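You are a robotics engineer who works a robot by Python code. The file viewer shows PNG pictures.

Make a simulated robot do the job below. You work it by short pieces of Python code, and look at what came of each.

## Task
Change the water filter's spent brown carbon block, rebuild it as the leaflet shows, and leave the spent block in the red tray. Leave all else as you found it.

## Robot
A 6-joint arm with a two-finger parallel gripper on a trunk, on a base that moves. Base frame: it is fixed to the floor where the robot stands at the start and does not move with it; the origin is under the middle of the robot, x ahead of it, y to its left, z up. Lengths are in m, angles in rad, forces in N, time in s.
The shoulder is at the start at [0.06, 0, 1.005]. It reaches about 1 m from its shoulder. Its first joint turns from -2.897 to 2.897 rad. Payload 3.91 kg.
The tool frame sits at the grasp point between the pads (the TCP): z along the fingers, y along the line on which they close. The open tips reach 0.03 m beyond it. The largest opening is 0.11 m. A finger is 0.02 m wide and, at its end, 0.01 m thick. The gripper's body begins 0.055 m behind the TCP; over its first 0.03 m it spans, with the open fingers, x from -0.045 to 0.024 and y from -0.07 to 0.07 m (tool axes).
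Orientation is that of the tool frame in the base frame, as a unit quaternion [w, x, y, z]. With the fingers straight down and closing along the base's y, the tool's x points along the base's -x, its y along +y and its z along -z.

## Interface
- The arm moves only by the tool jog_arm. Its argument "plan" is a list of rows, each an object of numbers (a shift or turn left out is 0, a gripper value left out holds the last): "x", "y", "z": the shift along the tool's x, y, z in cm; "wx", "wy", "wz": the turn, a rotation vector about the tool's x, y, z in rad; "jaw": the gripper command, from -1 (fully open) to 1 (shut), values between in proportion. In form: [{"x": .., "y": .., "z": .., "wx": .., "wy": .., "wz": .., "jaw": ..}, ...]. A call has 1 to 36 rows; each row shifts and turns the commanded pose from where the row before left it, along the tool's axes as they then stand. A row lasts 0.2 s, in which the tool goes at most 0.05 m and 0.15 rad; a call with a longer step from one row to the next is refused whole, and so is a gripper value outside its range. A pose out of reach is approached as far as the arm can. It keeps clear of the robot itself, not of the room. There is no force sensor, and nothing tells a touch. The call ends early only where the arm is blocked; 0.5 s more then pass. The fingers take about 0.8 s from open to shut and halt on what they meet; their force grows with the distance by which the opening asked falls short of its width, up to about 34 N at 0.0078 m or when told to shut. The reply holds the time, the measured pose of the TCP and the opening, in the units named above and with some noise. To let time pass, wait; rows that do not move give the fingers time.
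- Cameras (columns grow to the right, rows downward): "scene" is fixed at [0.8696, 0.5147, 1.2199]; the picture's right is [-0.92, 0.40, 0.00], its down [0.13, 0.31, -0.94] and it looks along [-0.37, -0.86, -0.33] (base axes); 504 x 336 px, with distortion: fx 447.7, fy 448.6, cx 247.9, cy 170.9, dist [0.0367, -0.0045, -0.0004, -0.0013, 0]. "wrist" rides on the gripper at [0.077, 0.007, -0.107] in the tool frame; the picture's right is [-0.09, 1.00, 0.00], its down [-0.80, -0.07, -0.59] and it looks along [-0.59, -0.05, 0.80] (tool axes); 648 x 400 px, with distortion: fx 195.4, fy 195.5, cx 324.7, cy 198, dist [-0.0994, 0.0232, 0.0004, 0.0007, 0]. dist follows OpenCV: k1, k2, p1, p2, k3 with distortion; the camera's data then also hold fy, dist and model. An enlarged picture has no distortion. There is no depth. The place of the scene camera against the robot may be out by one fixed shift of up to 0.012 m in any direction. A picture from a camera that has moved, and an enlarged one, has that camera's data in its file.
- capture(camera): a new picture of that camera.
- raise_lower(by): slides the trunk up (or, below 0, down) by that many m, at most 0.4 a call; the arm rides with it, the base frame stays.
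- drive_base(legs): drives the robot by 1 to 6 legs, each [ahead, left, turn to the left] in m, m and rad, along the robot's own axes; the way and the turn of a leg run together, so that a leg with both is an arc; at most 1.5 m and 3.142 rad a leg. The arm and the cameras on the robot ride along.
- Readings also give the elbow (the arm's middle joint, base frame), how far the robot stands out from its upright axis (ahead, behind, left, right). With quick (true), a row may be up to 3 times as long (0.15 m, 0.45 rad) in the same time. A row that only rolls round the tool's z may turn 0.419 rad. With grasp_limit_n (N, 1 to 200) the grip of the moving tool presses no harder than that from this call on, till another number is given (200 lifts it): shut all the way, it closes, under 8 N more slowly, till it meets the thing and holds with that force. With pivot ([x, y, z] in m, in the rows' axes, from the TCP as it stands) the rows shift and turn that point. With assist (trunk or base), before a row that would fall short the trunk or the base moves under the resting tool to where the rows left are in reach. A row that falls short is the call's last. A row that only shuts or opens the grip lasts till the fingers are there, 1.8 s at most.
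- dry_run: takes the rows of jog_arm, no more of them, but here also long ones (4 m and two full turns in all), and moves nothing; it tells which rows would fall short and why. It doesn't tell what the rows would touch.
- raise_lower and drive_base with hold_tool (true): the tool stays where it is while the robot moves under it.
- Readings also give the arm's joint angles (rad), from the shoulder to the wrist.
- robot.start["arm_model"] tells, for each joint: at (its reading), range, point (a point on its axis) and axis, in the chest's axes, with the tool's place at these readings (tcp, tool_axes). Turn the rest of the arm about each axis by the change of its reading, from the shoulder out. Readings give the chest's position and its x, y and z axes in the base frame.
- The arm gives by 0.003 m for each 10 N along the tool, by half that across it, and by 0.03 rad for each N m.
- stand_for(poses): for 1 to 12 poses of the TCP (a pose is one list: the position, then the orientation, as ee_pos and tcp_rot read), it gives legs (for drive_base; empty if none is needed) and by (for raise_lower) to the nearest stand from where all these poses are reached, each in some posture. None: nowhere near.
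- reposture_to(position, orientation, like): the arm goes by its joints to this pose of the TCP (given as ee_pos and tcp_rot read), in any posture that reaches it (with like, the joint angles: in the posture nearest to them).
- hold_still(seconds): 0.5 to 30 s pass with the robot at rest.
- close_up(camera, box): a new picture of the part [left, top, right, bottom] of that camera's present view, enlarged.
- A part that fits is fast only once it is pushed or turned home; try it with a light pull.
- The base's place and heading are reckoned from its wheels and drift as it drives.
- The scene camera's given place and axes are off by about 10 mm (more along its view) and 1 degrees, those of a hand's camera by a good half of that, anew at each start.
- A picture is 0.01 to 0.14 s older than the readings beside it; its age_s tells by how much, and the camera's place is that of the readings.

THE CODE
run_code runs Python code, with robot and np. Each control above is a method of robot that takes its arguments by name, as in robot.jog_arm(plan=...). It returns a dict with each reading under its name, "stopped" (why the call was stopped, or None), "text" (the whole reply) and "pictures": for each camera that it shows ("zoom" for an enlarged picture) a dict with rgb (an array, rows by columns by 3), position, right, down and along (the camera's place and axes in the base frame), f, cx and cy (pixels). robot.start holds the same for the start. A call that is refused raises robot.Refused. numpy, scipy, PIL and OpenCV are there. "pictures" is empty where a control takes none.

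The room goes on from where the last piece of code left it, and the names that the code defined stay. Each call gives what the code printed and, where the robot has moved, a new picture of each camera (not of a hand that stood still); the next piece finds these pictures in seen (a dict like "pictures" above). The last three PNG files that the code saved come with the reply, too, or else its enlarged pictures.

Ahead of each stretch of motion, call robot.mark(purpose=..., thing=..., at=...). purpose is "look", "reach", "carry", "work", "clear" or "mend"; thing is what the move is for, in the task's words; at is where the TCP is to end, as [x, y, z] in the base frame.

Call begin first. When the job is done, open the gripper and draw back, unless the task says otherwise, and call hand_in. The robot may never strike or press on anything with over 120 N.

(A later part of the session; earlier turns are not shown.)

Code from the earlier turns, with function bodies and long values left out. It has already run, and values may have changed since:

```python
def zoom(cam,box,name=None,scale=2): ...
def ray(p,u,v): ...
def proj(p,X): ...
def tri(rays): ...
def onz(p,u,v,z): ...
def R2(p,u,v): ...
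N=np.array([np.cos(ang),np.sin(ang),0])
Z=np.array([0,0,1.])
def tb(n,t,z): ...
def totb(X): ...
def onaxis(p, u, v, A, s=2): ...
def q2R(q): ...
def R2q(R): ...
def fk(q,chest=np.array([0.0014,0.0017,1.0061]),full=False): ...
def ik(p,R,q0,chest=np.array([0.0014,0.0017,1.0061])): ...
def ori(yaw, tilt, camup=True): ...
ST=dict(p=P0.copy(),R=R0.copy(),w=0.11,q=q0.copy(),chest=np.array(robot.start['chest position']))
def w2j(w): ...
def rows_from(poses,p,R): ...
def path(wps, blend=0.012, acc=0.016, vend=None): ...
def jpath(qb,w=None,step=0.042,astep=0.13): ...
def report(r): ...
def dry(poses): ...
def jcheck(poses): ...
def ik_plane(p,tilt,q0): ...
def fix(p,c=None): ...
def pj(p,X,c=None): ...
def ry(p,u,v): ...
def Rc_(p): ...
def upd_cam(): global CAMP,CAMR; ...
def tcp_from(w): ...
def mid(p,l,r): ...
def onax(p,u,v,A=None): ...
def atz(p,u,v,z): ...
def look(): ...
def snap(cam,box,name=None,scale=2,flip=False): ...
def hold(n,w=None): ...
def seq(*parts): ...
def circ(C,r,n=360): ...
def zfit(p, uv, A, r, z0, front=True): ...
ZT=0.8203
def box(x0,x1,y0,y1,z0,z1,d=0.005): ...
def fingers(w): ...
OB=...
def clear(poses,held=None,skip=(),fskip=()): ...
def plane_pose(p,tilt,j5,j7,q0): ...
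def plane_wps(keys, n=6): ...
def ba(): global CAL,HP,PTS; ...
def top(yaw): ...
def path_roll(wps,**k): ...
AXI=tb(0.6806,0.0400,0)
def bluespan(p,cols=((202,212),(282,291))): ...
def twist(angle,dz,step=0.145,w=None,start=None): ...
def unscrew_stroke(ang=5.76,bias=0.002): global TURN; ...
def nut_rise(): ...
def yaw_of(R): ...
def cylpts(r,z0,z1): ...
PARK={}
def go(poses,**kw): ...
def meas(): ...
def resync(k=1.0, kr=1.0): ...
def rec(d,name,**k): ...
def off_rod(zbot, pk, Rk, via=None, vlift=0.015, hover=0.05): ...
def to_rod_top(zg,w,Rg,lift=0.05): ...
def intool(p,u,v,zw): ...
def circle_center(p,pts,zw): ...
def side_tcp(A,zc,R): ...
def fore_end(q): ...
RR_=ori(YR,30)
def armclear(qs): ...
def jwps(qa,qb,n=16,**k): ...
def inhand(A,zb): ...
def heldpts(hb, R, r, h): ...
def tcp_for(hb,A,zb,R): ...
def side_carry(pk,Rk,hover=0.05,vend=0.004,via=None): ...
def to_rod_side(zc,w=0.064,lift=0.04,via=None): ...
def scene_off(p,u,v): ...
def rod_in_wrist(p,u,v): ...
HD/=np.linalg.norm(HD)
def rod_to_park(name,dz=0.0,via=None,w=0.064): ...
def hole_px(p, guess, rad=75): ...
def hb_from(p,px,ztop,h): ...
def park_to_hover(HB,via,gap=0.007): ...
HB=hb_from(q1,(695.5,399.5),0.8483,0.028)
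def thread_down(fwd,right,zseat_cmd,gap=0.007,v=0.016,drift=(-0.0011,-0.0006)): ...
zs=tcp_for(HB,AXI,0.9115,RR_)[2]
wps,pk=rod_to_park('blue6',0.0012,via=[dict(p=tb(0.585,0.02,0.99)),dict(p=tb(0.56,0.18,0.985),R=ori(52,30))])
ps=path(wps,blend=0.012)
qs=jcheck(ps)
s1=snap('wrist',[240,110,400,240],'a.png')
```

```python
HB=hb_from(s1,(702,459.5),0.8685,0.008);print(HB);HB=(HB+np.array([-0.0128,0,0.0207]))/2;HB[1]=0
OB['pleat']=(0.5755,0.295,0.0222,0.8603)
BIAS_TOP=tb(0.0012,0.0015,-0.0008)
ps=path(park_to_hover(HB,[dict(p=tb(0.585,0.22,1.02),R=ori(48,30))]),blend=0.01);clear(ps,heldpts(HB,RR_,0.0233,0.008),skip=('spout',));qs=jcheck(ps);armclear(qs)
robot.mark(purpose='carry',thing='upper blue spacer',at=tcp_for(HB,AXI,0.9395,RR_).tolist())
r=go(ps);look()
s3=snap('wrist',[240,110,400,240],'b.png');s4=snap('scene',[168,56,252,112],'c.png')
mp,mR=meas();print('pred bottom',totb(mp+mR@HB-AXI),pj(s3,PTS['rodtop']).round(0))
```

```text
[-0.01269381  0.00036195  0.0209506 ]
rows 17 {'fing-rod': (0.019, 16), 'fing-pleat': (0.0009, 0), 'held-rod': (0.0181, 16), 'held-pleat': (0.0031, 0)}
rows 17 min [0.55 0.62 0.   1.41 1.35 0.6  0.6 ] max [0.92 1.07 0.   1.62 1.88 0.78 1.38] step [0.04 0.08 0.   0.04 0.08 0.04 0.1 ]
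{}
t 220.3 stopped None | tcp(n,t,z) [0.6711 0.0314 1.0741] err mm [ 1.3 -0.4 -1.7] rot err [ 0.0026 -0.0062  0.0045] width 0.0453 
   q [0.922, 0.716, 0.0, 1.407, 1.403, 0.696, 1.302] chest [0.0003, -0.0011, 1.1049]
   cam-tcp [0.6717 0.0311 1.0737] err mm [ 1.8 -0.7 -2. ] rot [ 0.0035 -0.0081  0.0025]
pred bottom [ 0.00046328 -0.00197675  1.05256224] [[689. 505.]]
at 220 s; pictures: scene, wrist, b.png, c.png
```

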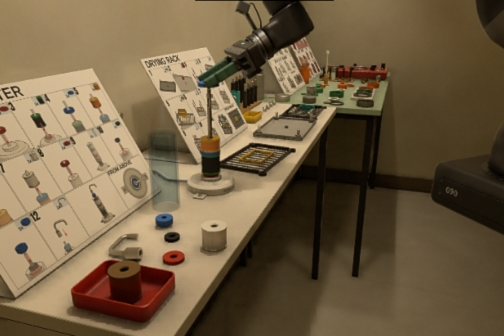

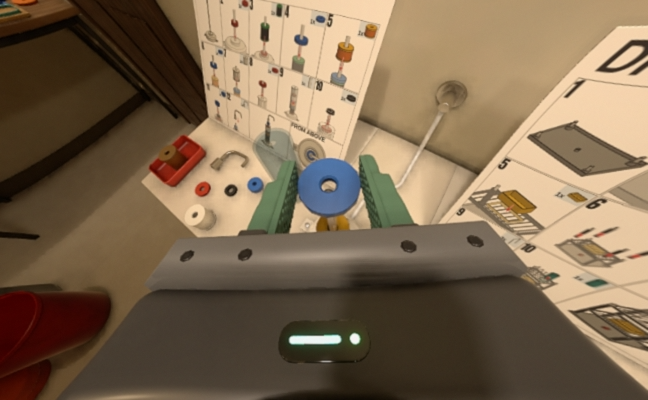

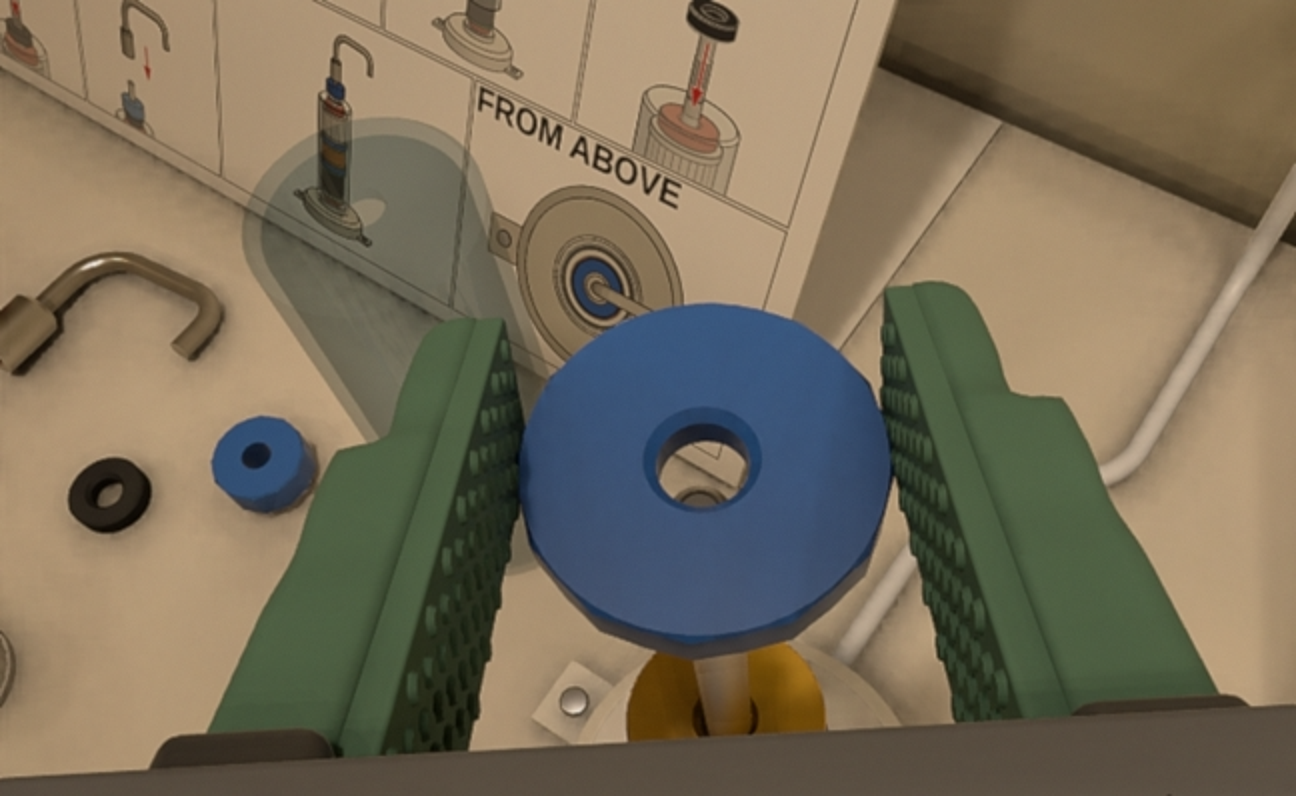

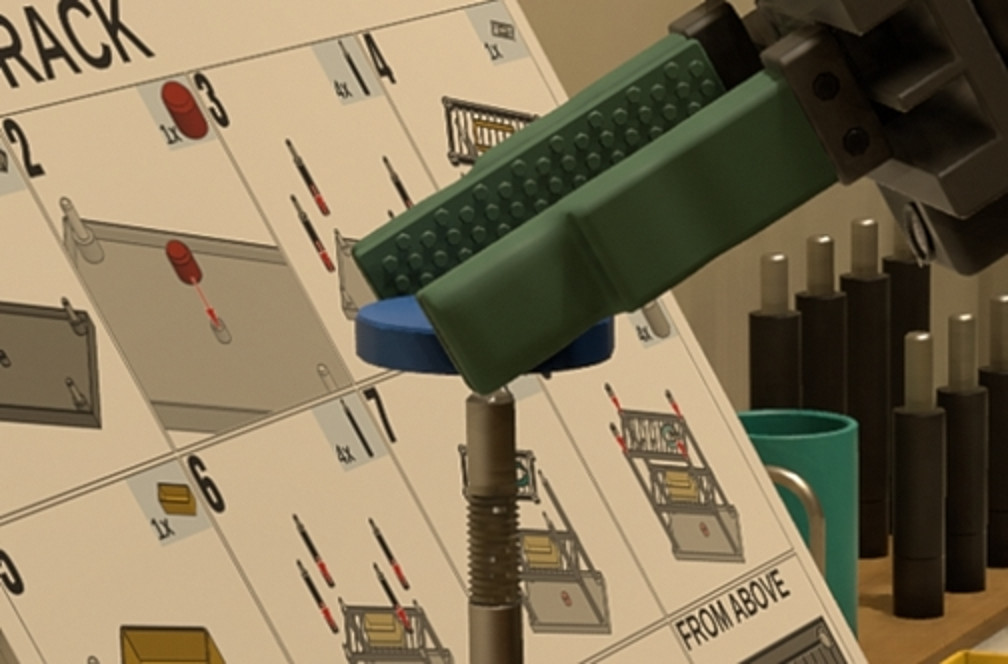

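```python
zs=tcp_for(HB,AXI,0.9395,RR_)[2];print(zs)
r=go(thread_down(-0.0007,-0.0006,zs+0.0006,drift=(-0.0011,0)));look()
s5=snap('wrist',[240,110,400,240],'a.png');s6=snap('scene',[168,110,252,166],'b.png')
```

```text
0.9609517924575346
t 223.3 stopped None | tcp(n,t,z) [0.6706 0.0332 0.9606] err mm [ 2.6  1.9 -1. ] rot err [-0.0024 -0.001   0.0017] width 0.0453 
   q [0.951, 0.937, 0.0, 1.422, 1.662, 0.705, 0.939] chest [0.0003, -0.0015, 1.1049]
   cam-tcp [0.6691 0.0348 0.9602] err mm [ 1.1  3.5 -1.3] rot [-0.0016  0.      0.0008]
at 223 s; pictures: scene, wrist, a.png, b.png
```

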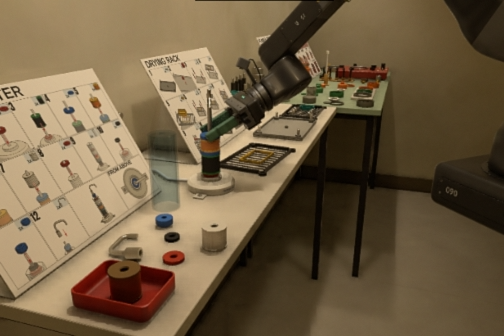

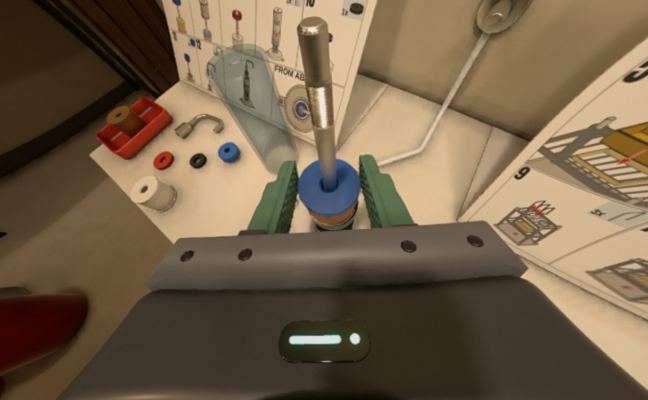

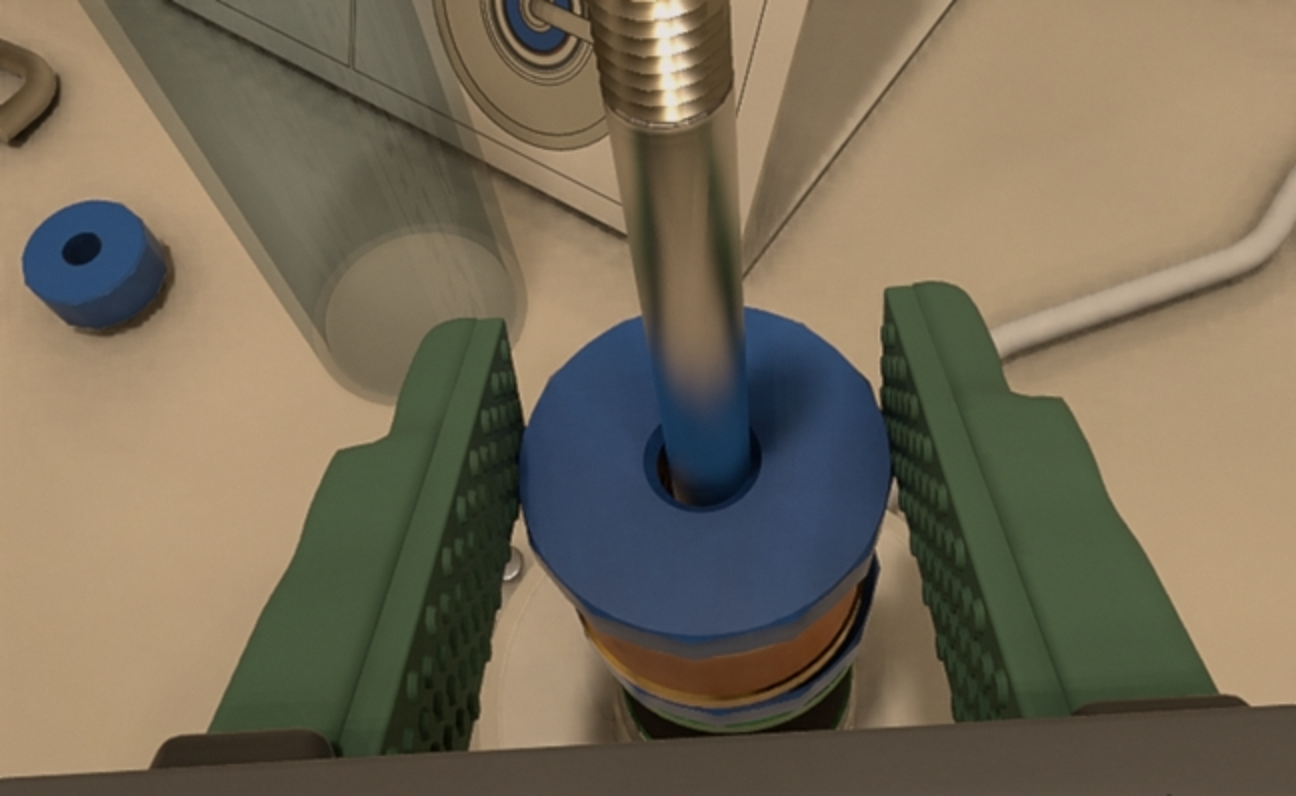

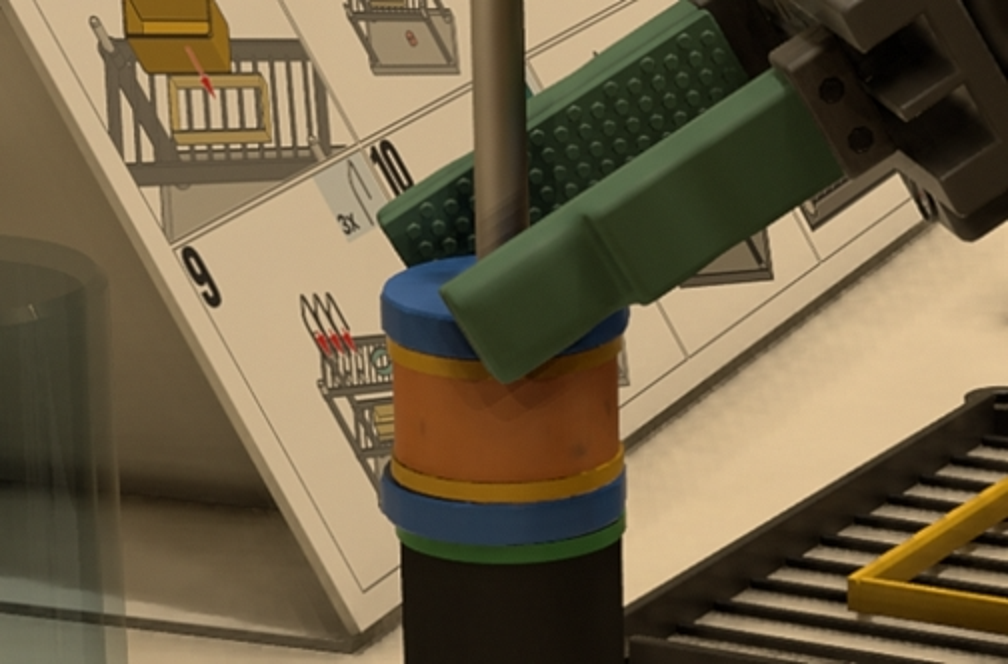

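```python
r=go(seq([(ST['p']+RR_[:,1]*0.0010,None,None)],hold(1),hold(1,0.064)));look();OB['stack']=(0.6806,0.04,0.0235,0.9475)
s5=snap('wrist',[240,110,400,240],'c.png')
Rk=ori(60,30);pk=side_tcp(tb(0.5752,0.2952,0),ZT+0.0255,Rk)-tb(0.002,0.002,-0.0017)
p0=ST['p'].copy()
wps=[dict(p=p0-RR_[:,2]*0.06,v=0.025),dict(p=tb(0.585,0.03,0.99)),dict(p=tb(0.56,0.18,0.975),R=ori(52,30)),dict(p=pk+Z*0.06-Rk[:,2]*0.02,R=Rk,w=0.064),dict(p=pk+Z*0.008,v=0.02),dict(p=pk,v=0.005)]
ps=path(wps,blend=0.012);clear(ps,skip=('spout',));qs=jcheck(ps);armclear(qs)
robot.mark(purpose='reach',thing='pleated cartridge',at=pk.tolist())
r=go(ps);look()
t1=snap('wrist',[240,110,400,240],'a.png');t2=snap('scene',[170,195,260,255],'b.png')
```

```text
t 224.3 stopped None | tcp(n,t,z) [0.6693 0.0333 0.9608] err mm [ 0.7  2.8 -0.8] rot err [-0.0016 -0.0004  0.    ] width 0.0644 
   q [0.953, 0.937, 0.0, 1.419, 1.656, 0.705, 0.946] chest [0.0005, -0.0013, 1.1049]
   cam-tcp [0.6707 0.0332 0.9598] err mm [ 2.1  2.7 -1.8] rot [-0.0016 -0.0011  0.0001]
rows 17 {'body-table': (0.0239, 16), 'fing-rod': (0.0258, 0), 'fing-stack': (0.0076, 0), 'fing-washer': (0.0292, 16), 'fing-pleat': (0.0087, 13), 'fing-table': (0.011, 16)}
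rows 17 min [0.57 0.79 0.   1.44 1.61 0.72 0.53] max [1.03 1.15 0.   1.69 1.92 0.8  0.95] step [0.07 0.05 0.   0.08 0.06 0.02 0.08]
{}
t 228.1 stopped None | tcp(n,t,z) [0.5702 0.2849 0.854 ] err mm [ 3.5  3.  -1. ] rot err [ 0.0022 -0.0027 -0.0003] width 0.0644 
   q [0.564, 1.15, 0.0, 1.499, 1.918, 0.801, 0.536] chest [0.0004, -0.0025, 1.1054]
   cam-tcp [0.5711 0.2839 0.8536] err mm [ 4.3  1.9 -1.4] rot [-0.0016 -0.0018  0.0018]
at 228 s; pictures: scene, wrist, c.png, a.png, b.png
```

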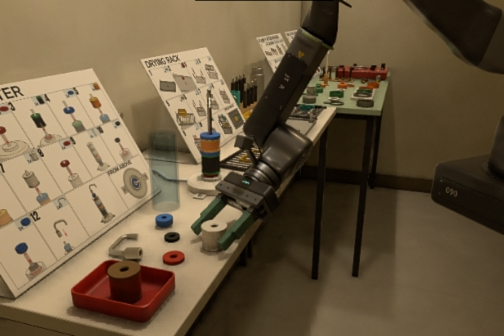

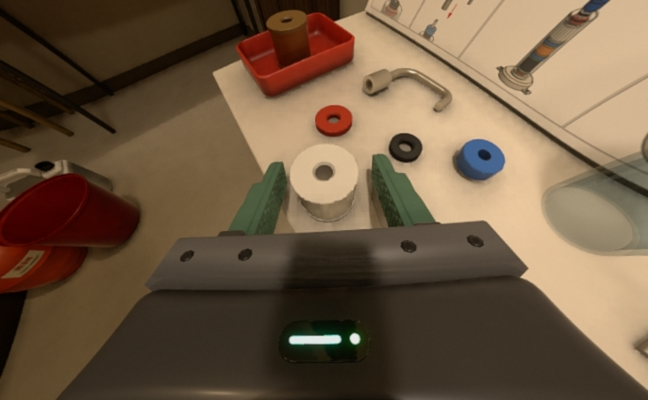

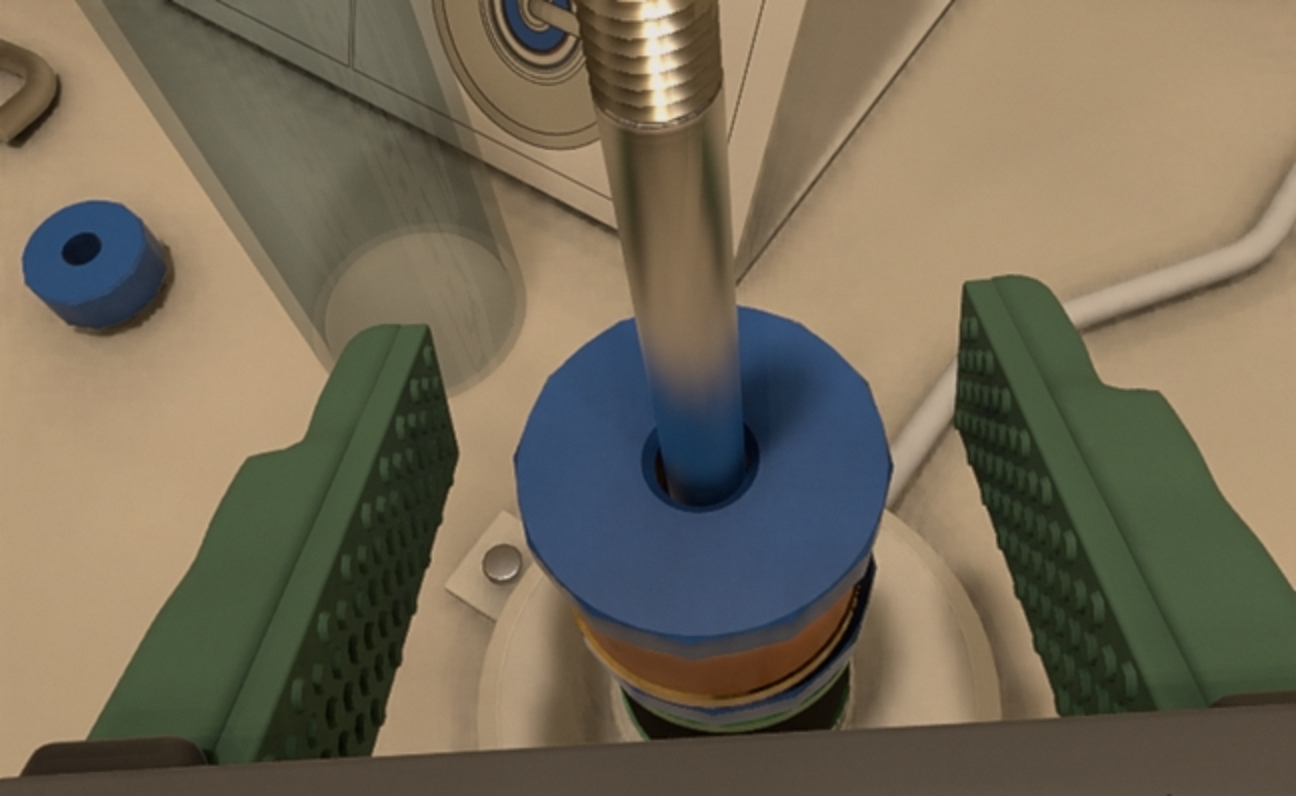

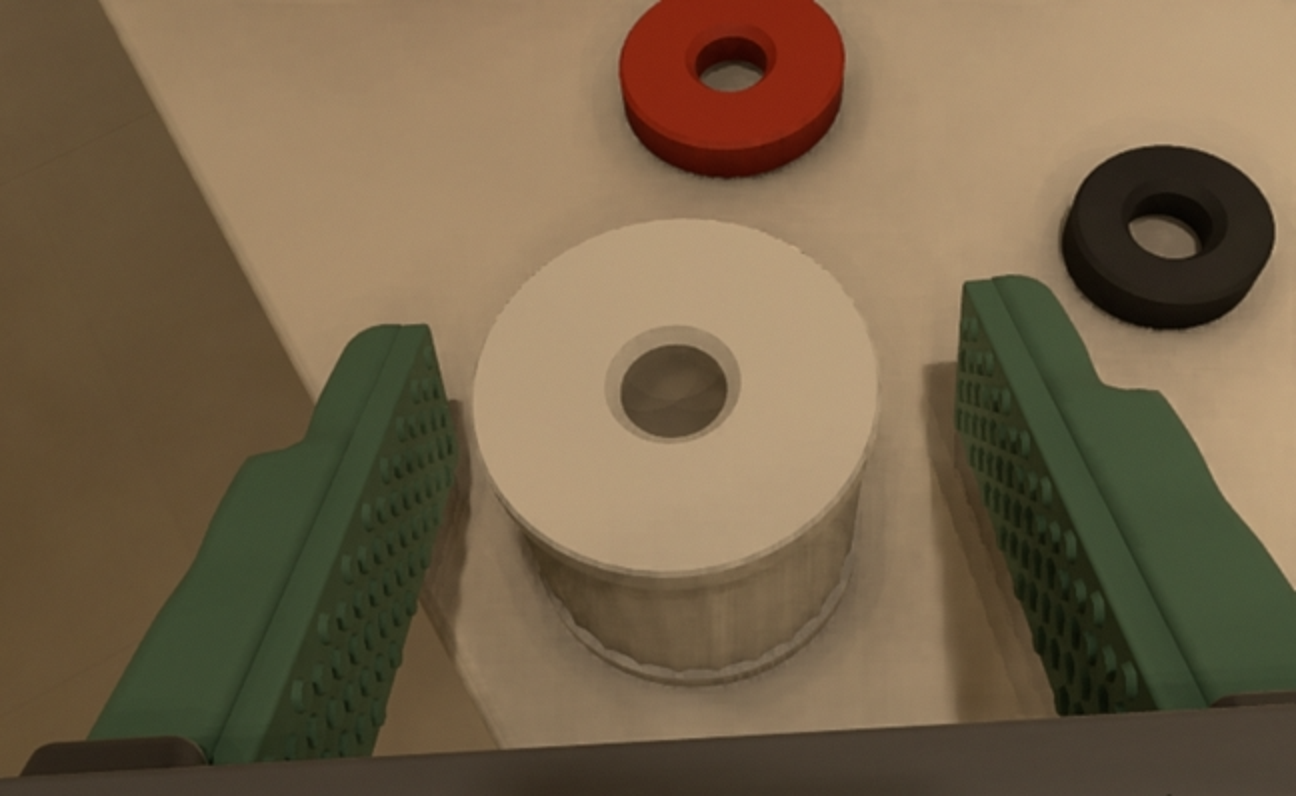

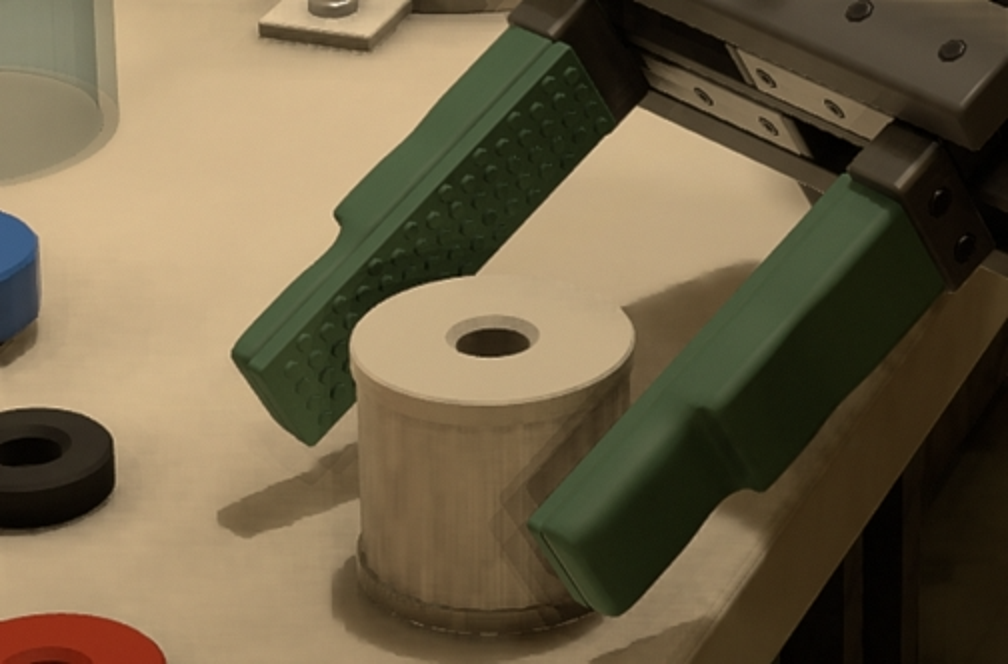

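```python
r=go(seq([(ST['p']-ST['R'][:,1]*0.0013,None,0.058)],hold(1,0.0)),grasp_limit_n=25);look()
t1=snap('wrist',[240,110,400,240],'a.png');t2=snap('scene',[170,195,260,255],'b.png')
```

```text
t 229.8 stopped None | tcp(n,t,z) [0.5699 0.2861 0.8526] err mm [ 4.4  3.5 -2.4] rot err [ 0.0028 -0.0019 -0.002 ] width 0.043 
   q [0.564, 1.152, 0.0, 1.503, 1.925, 0.803, 0.531] chest [0.0003, -0.0025, 1.1054]
   cam-tcp [0.5689 0.286  0.853 ] err mm [ 3.3  3.4 -2. ] rot [ 0.0026 -0.0006  0.0003]
at 230 s; pictures: scene, wrist, a.png, b.png
```

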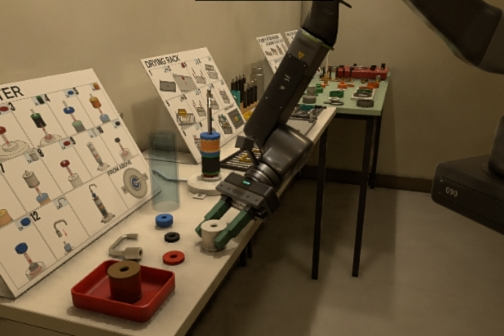

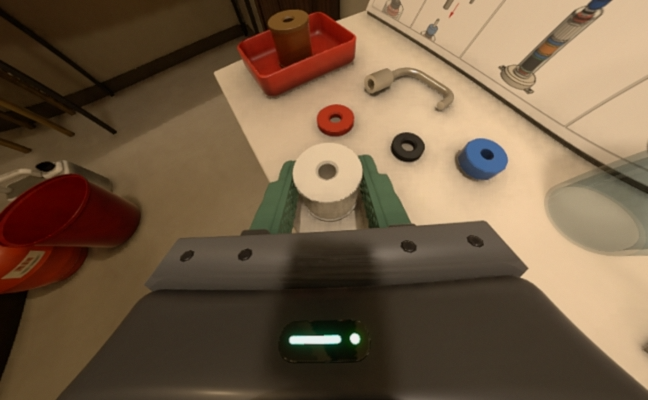

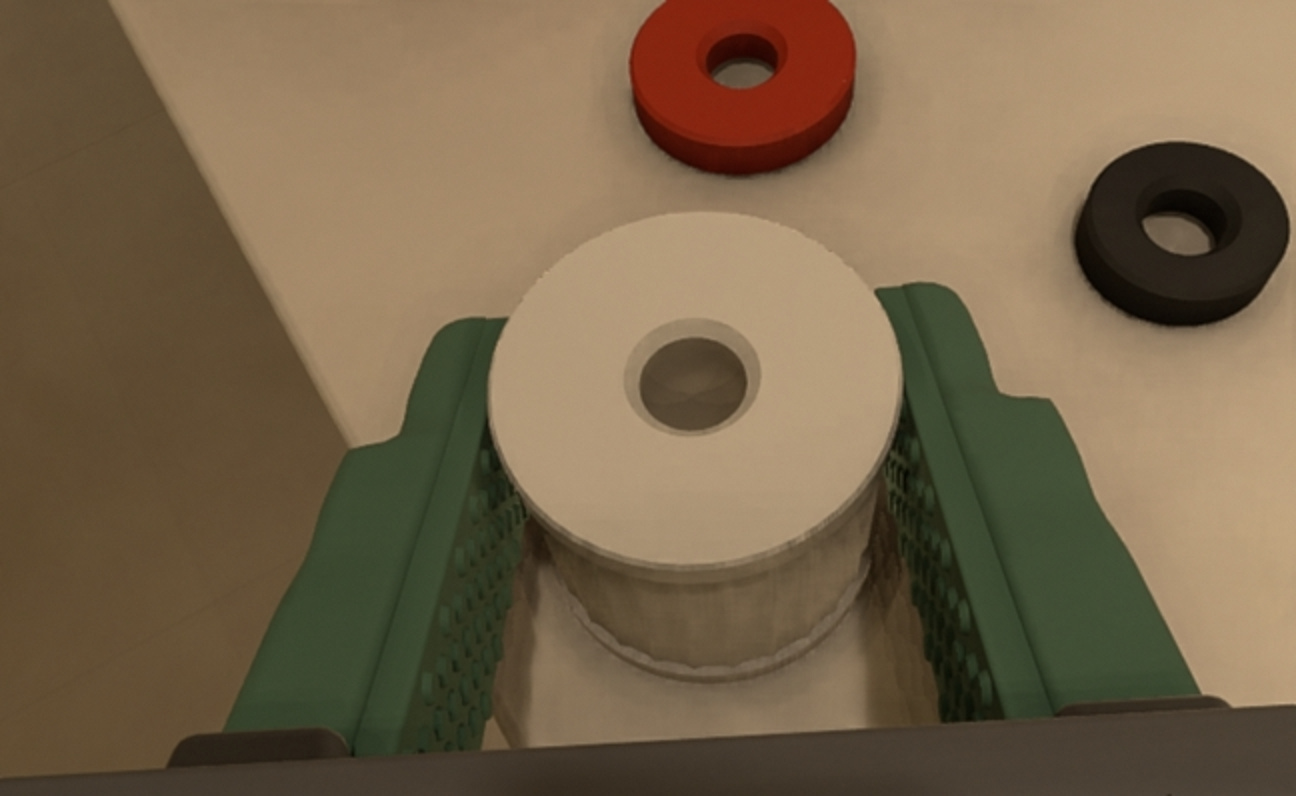

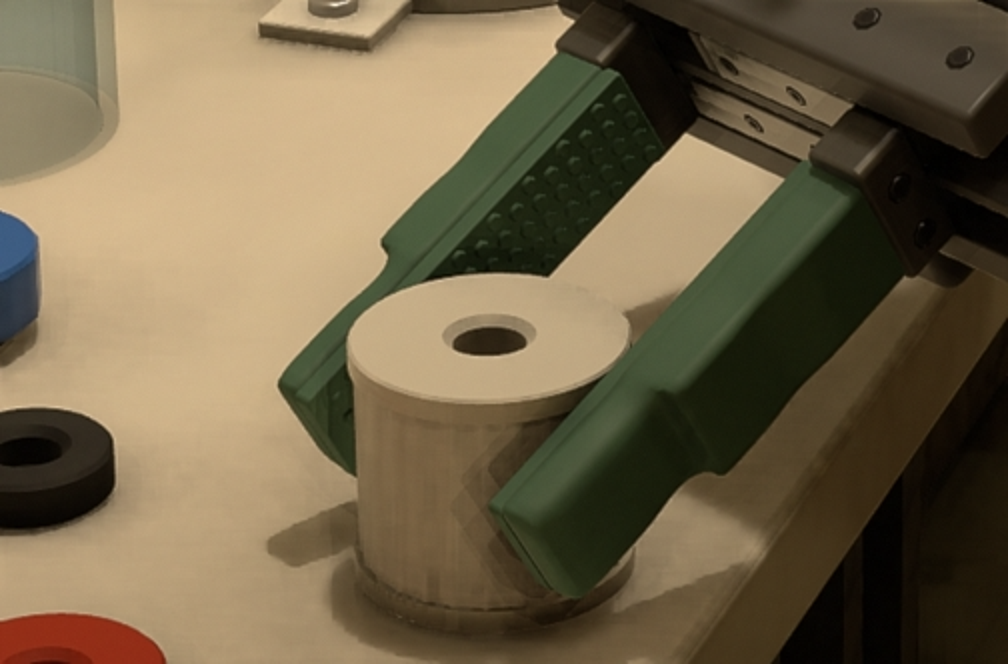

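```python
HB=hb_from(t1,(692.5,377),0.8603,0.040);print(HB);HB[1]=0
OB.pop('pleat')
BIAS_TOP=tb(0.0018,0.0005,-0.0015)
ps=path(park_to_hover(HB,[dict(p=tb(0.585,0.22,1.02),R=ori(48,30))]),blend=0.01);clear(ps,heldpts(HB,RR_,0.022,0.04),skip=('spout',));qs=jcheck(ps);armclear(qs)
robot.mark(purpose='carry',thing='pleated cartridge',at=tcp_for(HB,AXI,0.9475,RR_).tolist())
r=go(ps);look()
t3=snap('wrist',[240,110,400,240],'b.png');t4=snap('scene',[168,56,252,112],'c.png')
mp,mR=meas();print('pred bottom',totb(mp+mR@HB-AXI),[pj(t3,AXI+Z*z).round(0)[0].tolist() for z in (1.0,0.96,0.9395)],pj(t3,PTS['screwL']).round(0))
```

```text
[-0.02297059  0.00063449  0.02576723]
rows 17 {'body-table': (0.0254, 0), 'fing-rod': (0.0253, 16), 'fing-table': (0.0126, 0), 'held-rod': (0.0175, 16), 'held-table': (0.0035, 0)}
rows 17 min [0.56 0.6  0.   1.4  1.32 0.59 0.53] max [0.91 1.14 0.   1.62 1.93 0.8  1.42] step [0.04 0.09 0.   0.04 0.09 0.04 0.12]
{}
t 233.6 stopped None | tcp(n,t,z) [0.6725 0.0358 1.0872] err mm [ 2.6  2.5 -0.6] rot err [ 0.003  -0.0002 -0.0025] width 0.043 
   q [0.908, 0.693, 0.0, 1.401, 1.368, 0.686, 1.36] chest [0.0009, -0.0009, 1.1044]
   cam-tcp [0.673  0.0364 1.0866] err mm [ 3.1  3.1 -1.1] rot [ 0.0024 -0.0009 -0.0018]
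pred bottom [0.00108018 0.00241059 1.0541665 ] [[735.0, 665.0], [742.0, 721.0], [745.0, 744.0]] [[590. 721.]]
at 234 s; pictures: scene, wrist, b.png, c.png
```

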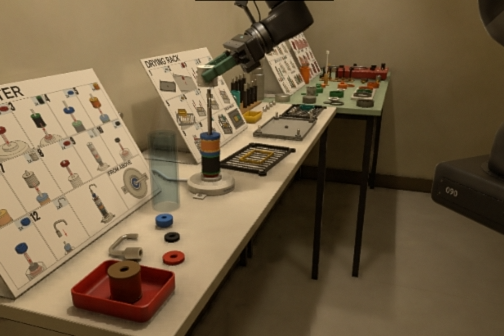

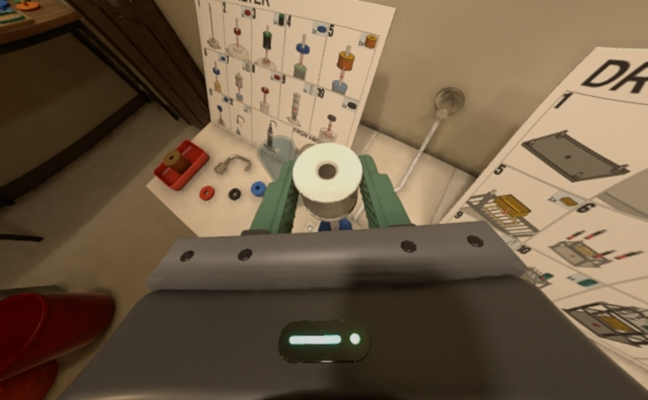

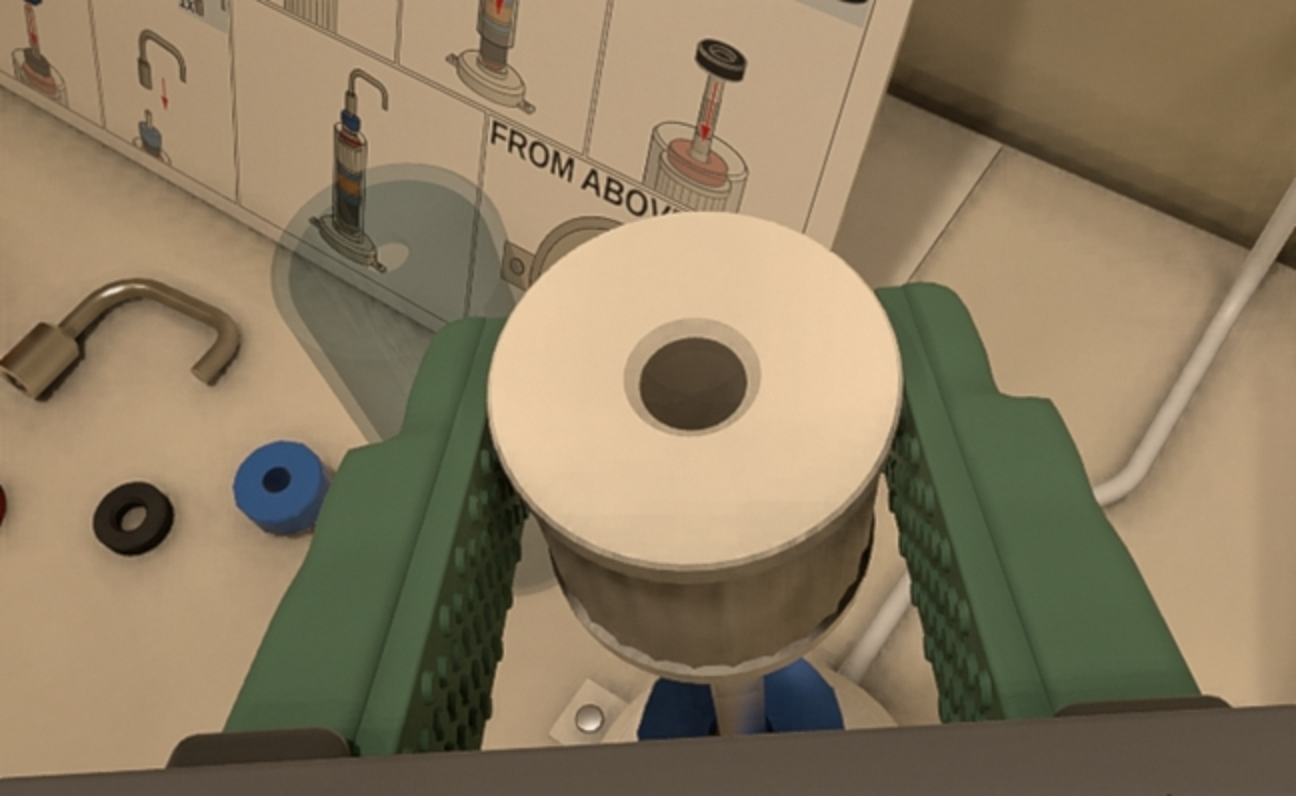

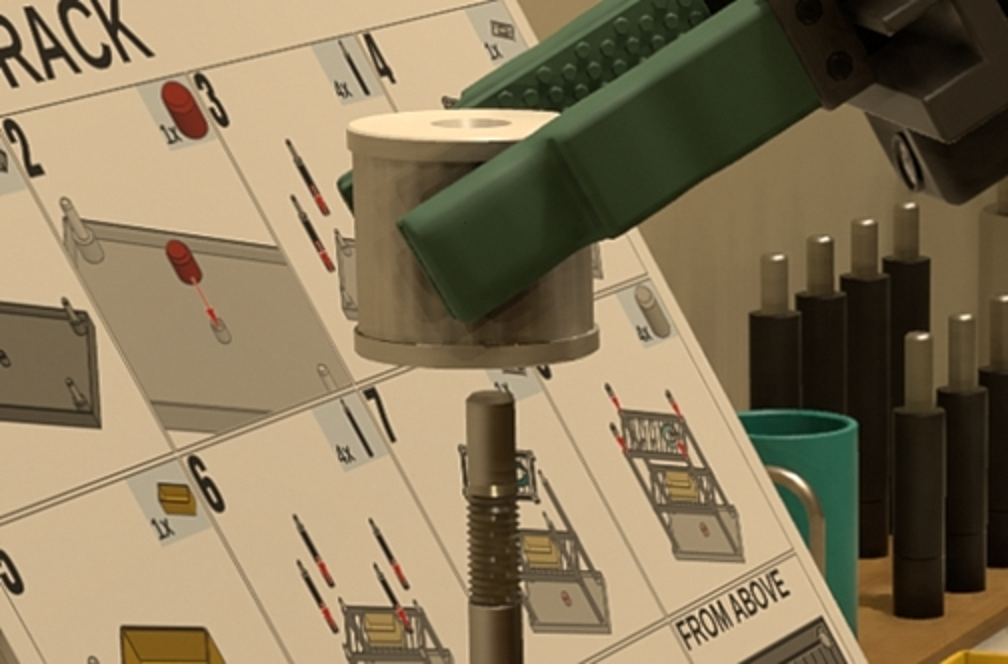

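```python
zs=tcp_for(HB,AXI,0.9475,RR_)[2];print(zs)
r=go(thread_down(-0.0021,0.0007,zs+0.0007,drift=(-0.0003,0)));look()
t5=snap('wrist',[240,110,400,240],'a.png');t6=snap('scene',[168,96,252,152],'b.png')
```

```text
0.9802767272479815
t 236.4 stopped None | tcp(n,t,z) [0.6712 0.0331 0.9804] err mm [ 2.9  1.7 -0.6] rot err [ 0.0022 -0.0008 -0.0008] width 0.043 
   q [0.948, 0.895, 0.0, 1.424, 1.621, 0.7, 1.002] chest [0.0009, -0.001, 1.1044]
   cam-tcp [0.6714 0.0325 0.9803] err mm [ 3.   1.2 -0.7] rot [ 0.0021 -0.0027 -0.0018]
at 236 s; pictures: scene, wrist, a.png, b.png
```

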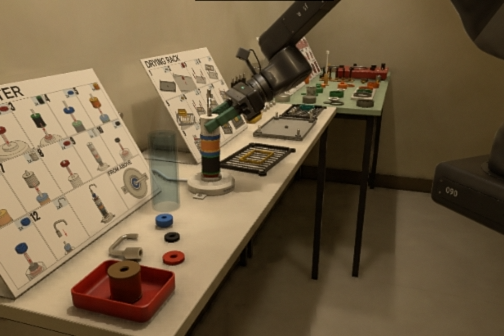

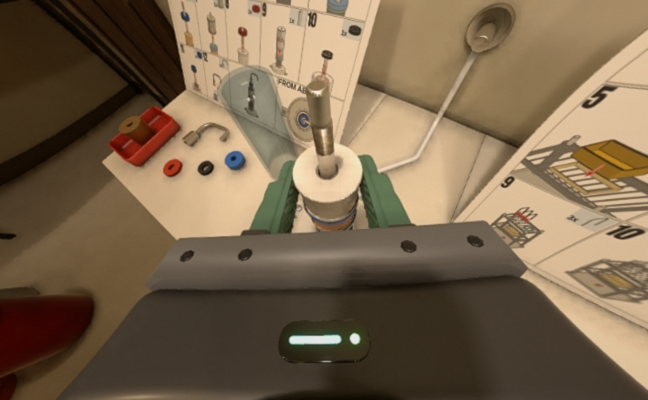

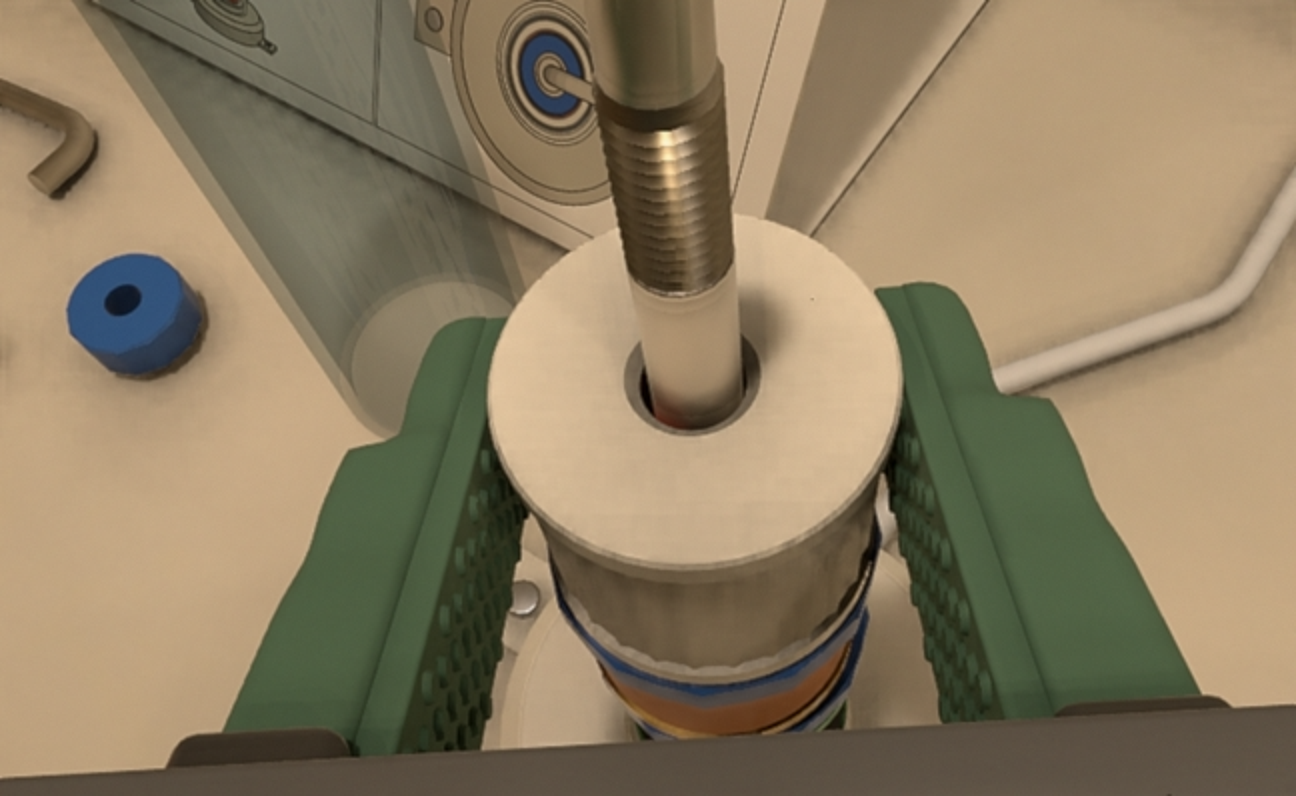

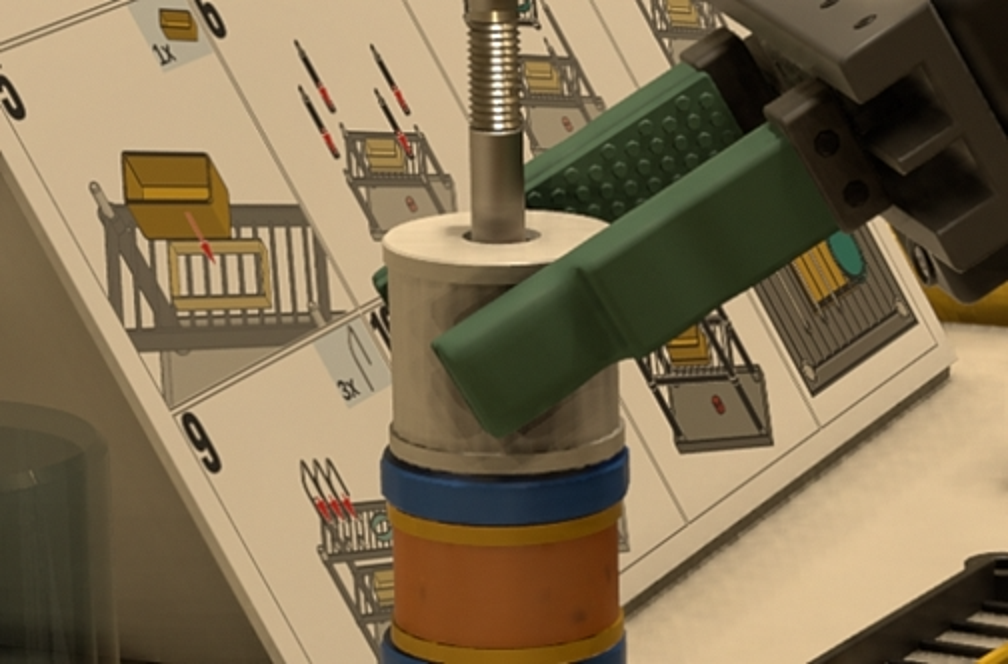

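```python
r=go(seq([(ST['p']-Z*0.0011+HD*0.0004,None,None)],hold(1),hold(1,0.064)));look();OB['stack']=(0.6806,0.04,0.0235,0.9878)
t6=snap('scene',[168,96,252,152],'c.png')
RED=atz(PARK['red']['img'],708,318,ZT+0.007);print(totb(RED),totb(PARK['red']['m'][0]),totb(atz(t1,742,52,ZT+0.007)),totb(atz(t1,1187,217,ZT+0.007)))
Rk=top(-122);pk=tb(0.6205,0.3597,ZT+0.0312)
pfar=ST['p']-RR_[:,2]*0.085
qa,e=ik(pfar,ST['R'],ST['q'],ST['chest']);pover=pk*[1,1,0]+Z*0.97
qb,e=ik(pover,Rk,[.1,1.0,0,1.0,0,1.1,2.7],ST['chest']);print(qa,qb)
wps=[dict(p=pfar,v=0.025)]+jwps(qa,qb,10);wps[-1]['R']=Rk;wps[-1]['w']=0.052
wps+=[dict(p=pk+Z*0.006,v=0.025)]
ps=path(wps,blend=0.012);clear(ps,skip=('spout',));qs=jcheck(ps);armclear(qs)
for p,R,w in ps[::2]:print(totb(p).round(3),totb(R[:,2]).round(2))
```

```text
t 237.5 stopped None | tcp(n,t,z) [0.6706 0.0332 0.9793] err mm [ 1.9  1.6 -0.6] rot err [0.0036 0.0002 0.0002] width 0.064 
   q [0.948, 0.897, 0.0, 1.422, 1.621, 0.702, 1.002] chest [0.0009, -0.001, 1.1044]
   cam-tcp [0.6704 0.0316 0.9798] err mm [ 1.7  0.1 -0.1] rot [ 0.0018 -0.0021 -0.0027]
[0.62050046 0.35877063 0.8273    ] [0.62055978 0.35903729 0.85066085] [0.62247017 0.35958754 0.8273    ] [0.65588325 0.29522196 0.8273    ]
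[1.06198101 0.74913197 0.         1.56583664 1.53093676 0.78345102 1.01322588] [ 0.11112951  1.0396999   0.          0.94596903 -0.00088542  1.15652076  2.73880443]
rows 22 {'body-rod': (0.0109, 8), 'body-stack': (0.0119, 8), 'body-housing': (0.0269, 11), 'fing-rod': (0.0111, 6), 'fing-stack': (-0.0027, 6), 'fing-washer': (0.0243, 21), 'fing-red': (0.0069, 21), 'fing-table': (0.0072, 21)}
rows 22 min [ 0.11  0.76  0.    0.95 -0.    0.71  1.  ] max [1.05 1.21 0.   1.55 1.61 1.14 2.74] step [0.08 0.04 0.   0.05 0.14 0.04 0.15]
{}
[0.662 0.027 0.985] [ 0.71  0.5  -0.5 ]
[0.629 0.004 1.008] [ 0.71  0.5  -0.5 ]
[0.611 0.01  1.017] [ 0.66  0.54 -0.52]
[0.616 0.074 1.001] [ 0.46  0.65 -0.61]
[0.616 0.135 0.984] [ 0.25  0.66 -0.71]
[0.615 0.192 0.97 ] [ 0.05  0.57 -0.82]
[0.616 0.249 0.961] [-0.06  0.39 -0.92]
[0.619 0.31  0.962] [-0.07  0.16 -0.98]
[0.62  0.358 0.96 ] [-0.  0. -1.]
[0.62  0.36  0.913] [-0. -0. -1.]
[0.62  0.36  0.867] [-0. -0. -1.]
at 238 s; pictures: scene, wrist, c.png
```

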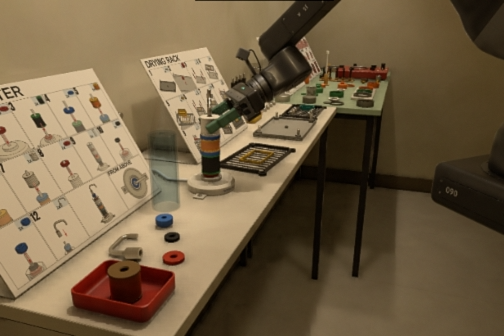

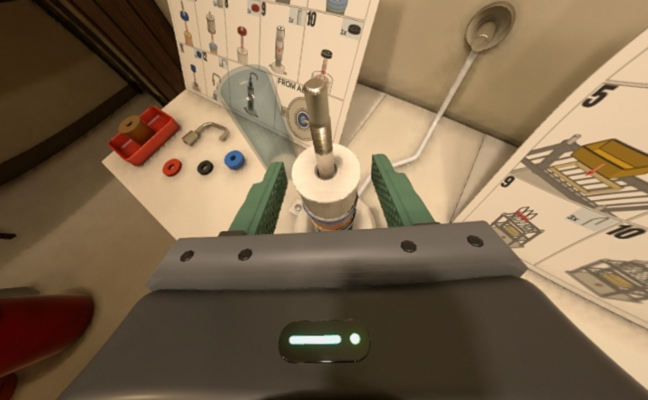

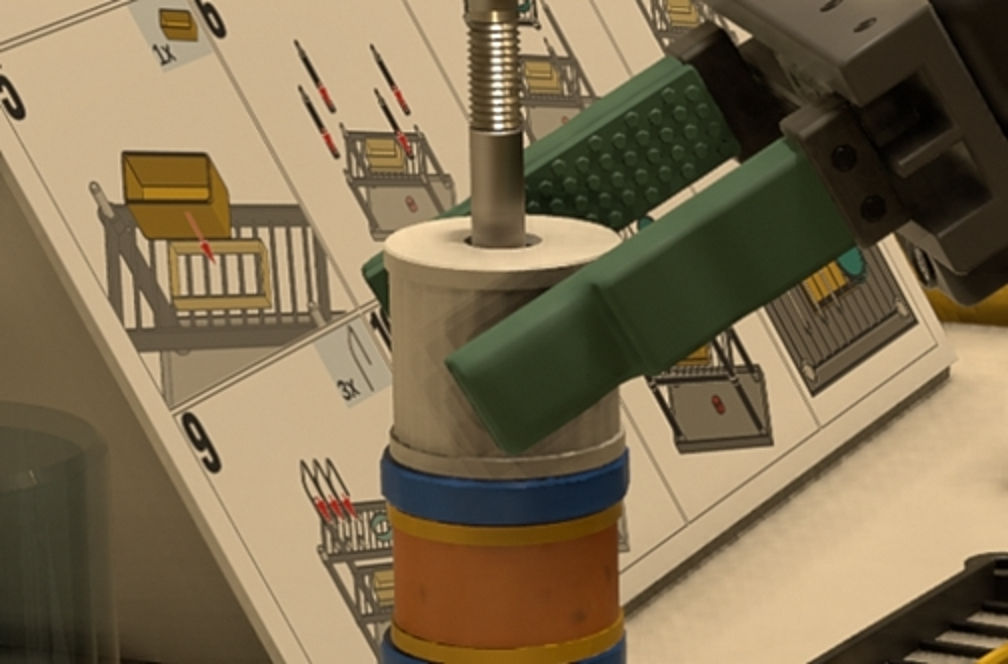

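```python
jw=jwps(qa,qb,10)
for k,u in zip(jw,np.linspace(0.1,1,10)):k['p']=k['p']+(-N*0.065+Z*0.02)*min(1,u/0.2,(1-u)/0.5)
wps=[dict(p=pfar,v=0.025)]+jw;wps[-1]['R']=Rk;wps[-1]['w']=0.052
wps+=[dict(p=pk+Z*0.008,v=0.025)]
for k in wps[-2:]:k['p']=k['p']-tb(0.002,0.0015,0)
ps=path(wps,blend=0.012);clear(ps,skip=('spout',));qs=jcheck(ps);armclear(qs)
```

```text
rows 22 {'fing-rod': (0.0267, 1), 'fing-stack': (0.0084, 0), 'fing-washer': (0.0234, 21), 'fing-red': (0.0062, 21), 'fing-table': (0.0092, 21)}
rows 22 min [ 0.11  0.69  0.    0.97 -0.    0.71  1.  ] max [1.05 1.2  0.   1.62 1.61 1.13 2.74] step [0.09 0.05 0.   0.09 0.14 0.05 0.17]
{}
at 238 s; pictures: none, as the robot has not moved
```

```python
robot.mark(purpose='reach',thing='red gasket',at=pk.tolist())
r=go(ps);look()
u1=snap('wrist',[240,130,400,240],'a.png');u2=snap('scene',[130,215,220,275],'b.png')
```

```text
t 242.4 stopped None | tcp(n,t,z) [0.6202 0.3612 0.8589] err mm [ 1.7  3.  -0.6] rot err [-0.0008 -0.0072 -0.0008] width 0.0516 
   q [0.11, 1.199, 0.0, 0.967, -0.007, 0.97, 2.744] chest [0.0013, 0.0002, 1.1055]
   cam-tcp [0.6208 0.3608 0.8581] err mm [ 2.3  2.6 -1.4] rot [-0.0012 -0.0061  0.0003]
at 242 s; pictures: scene, wrist, a.png, b.png
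```

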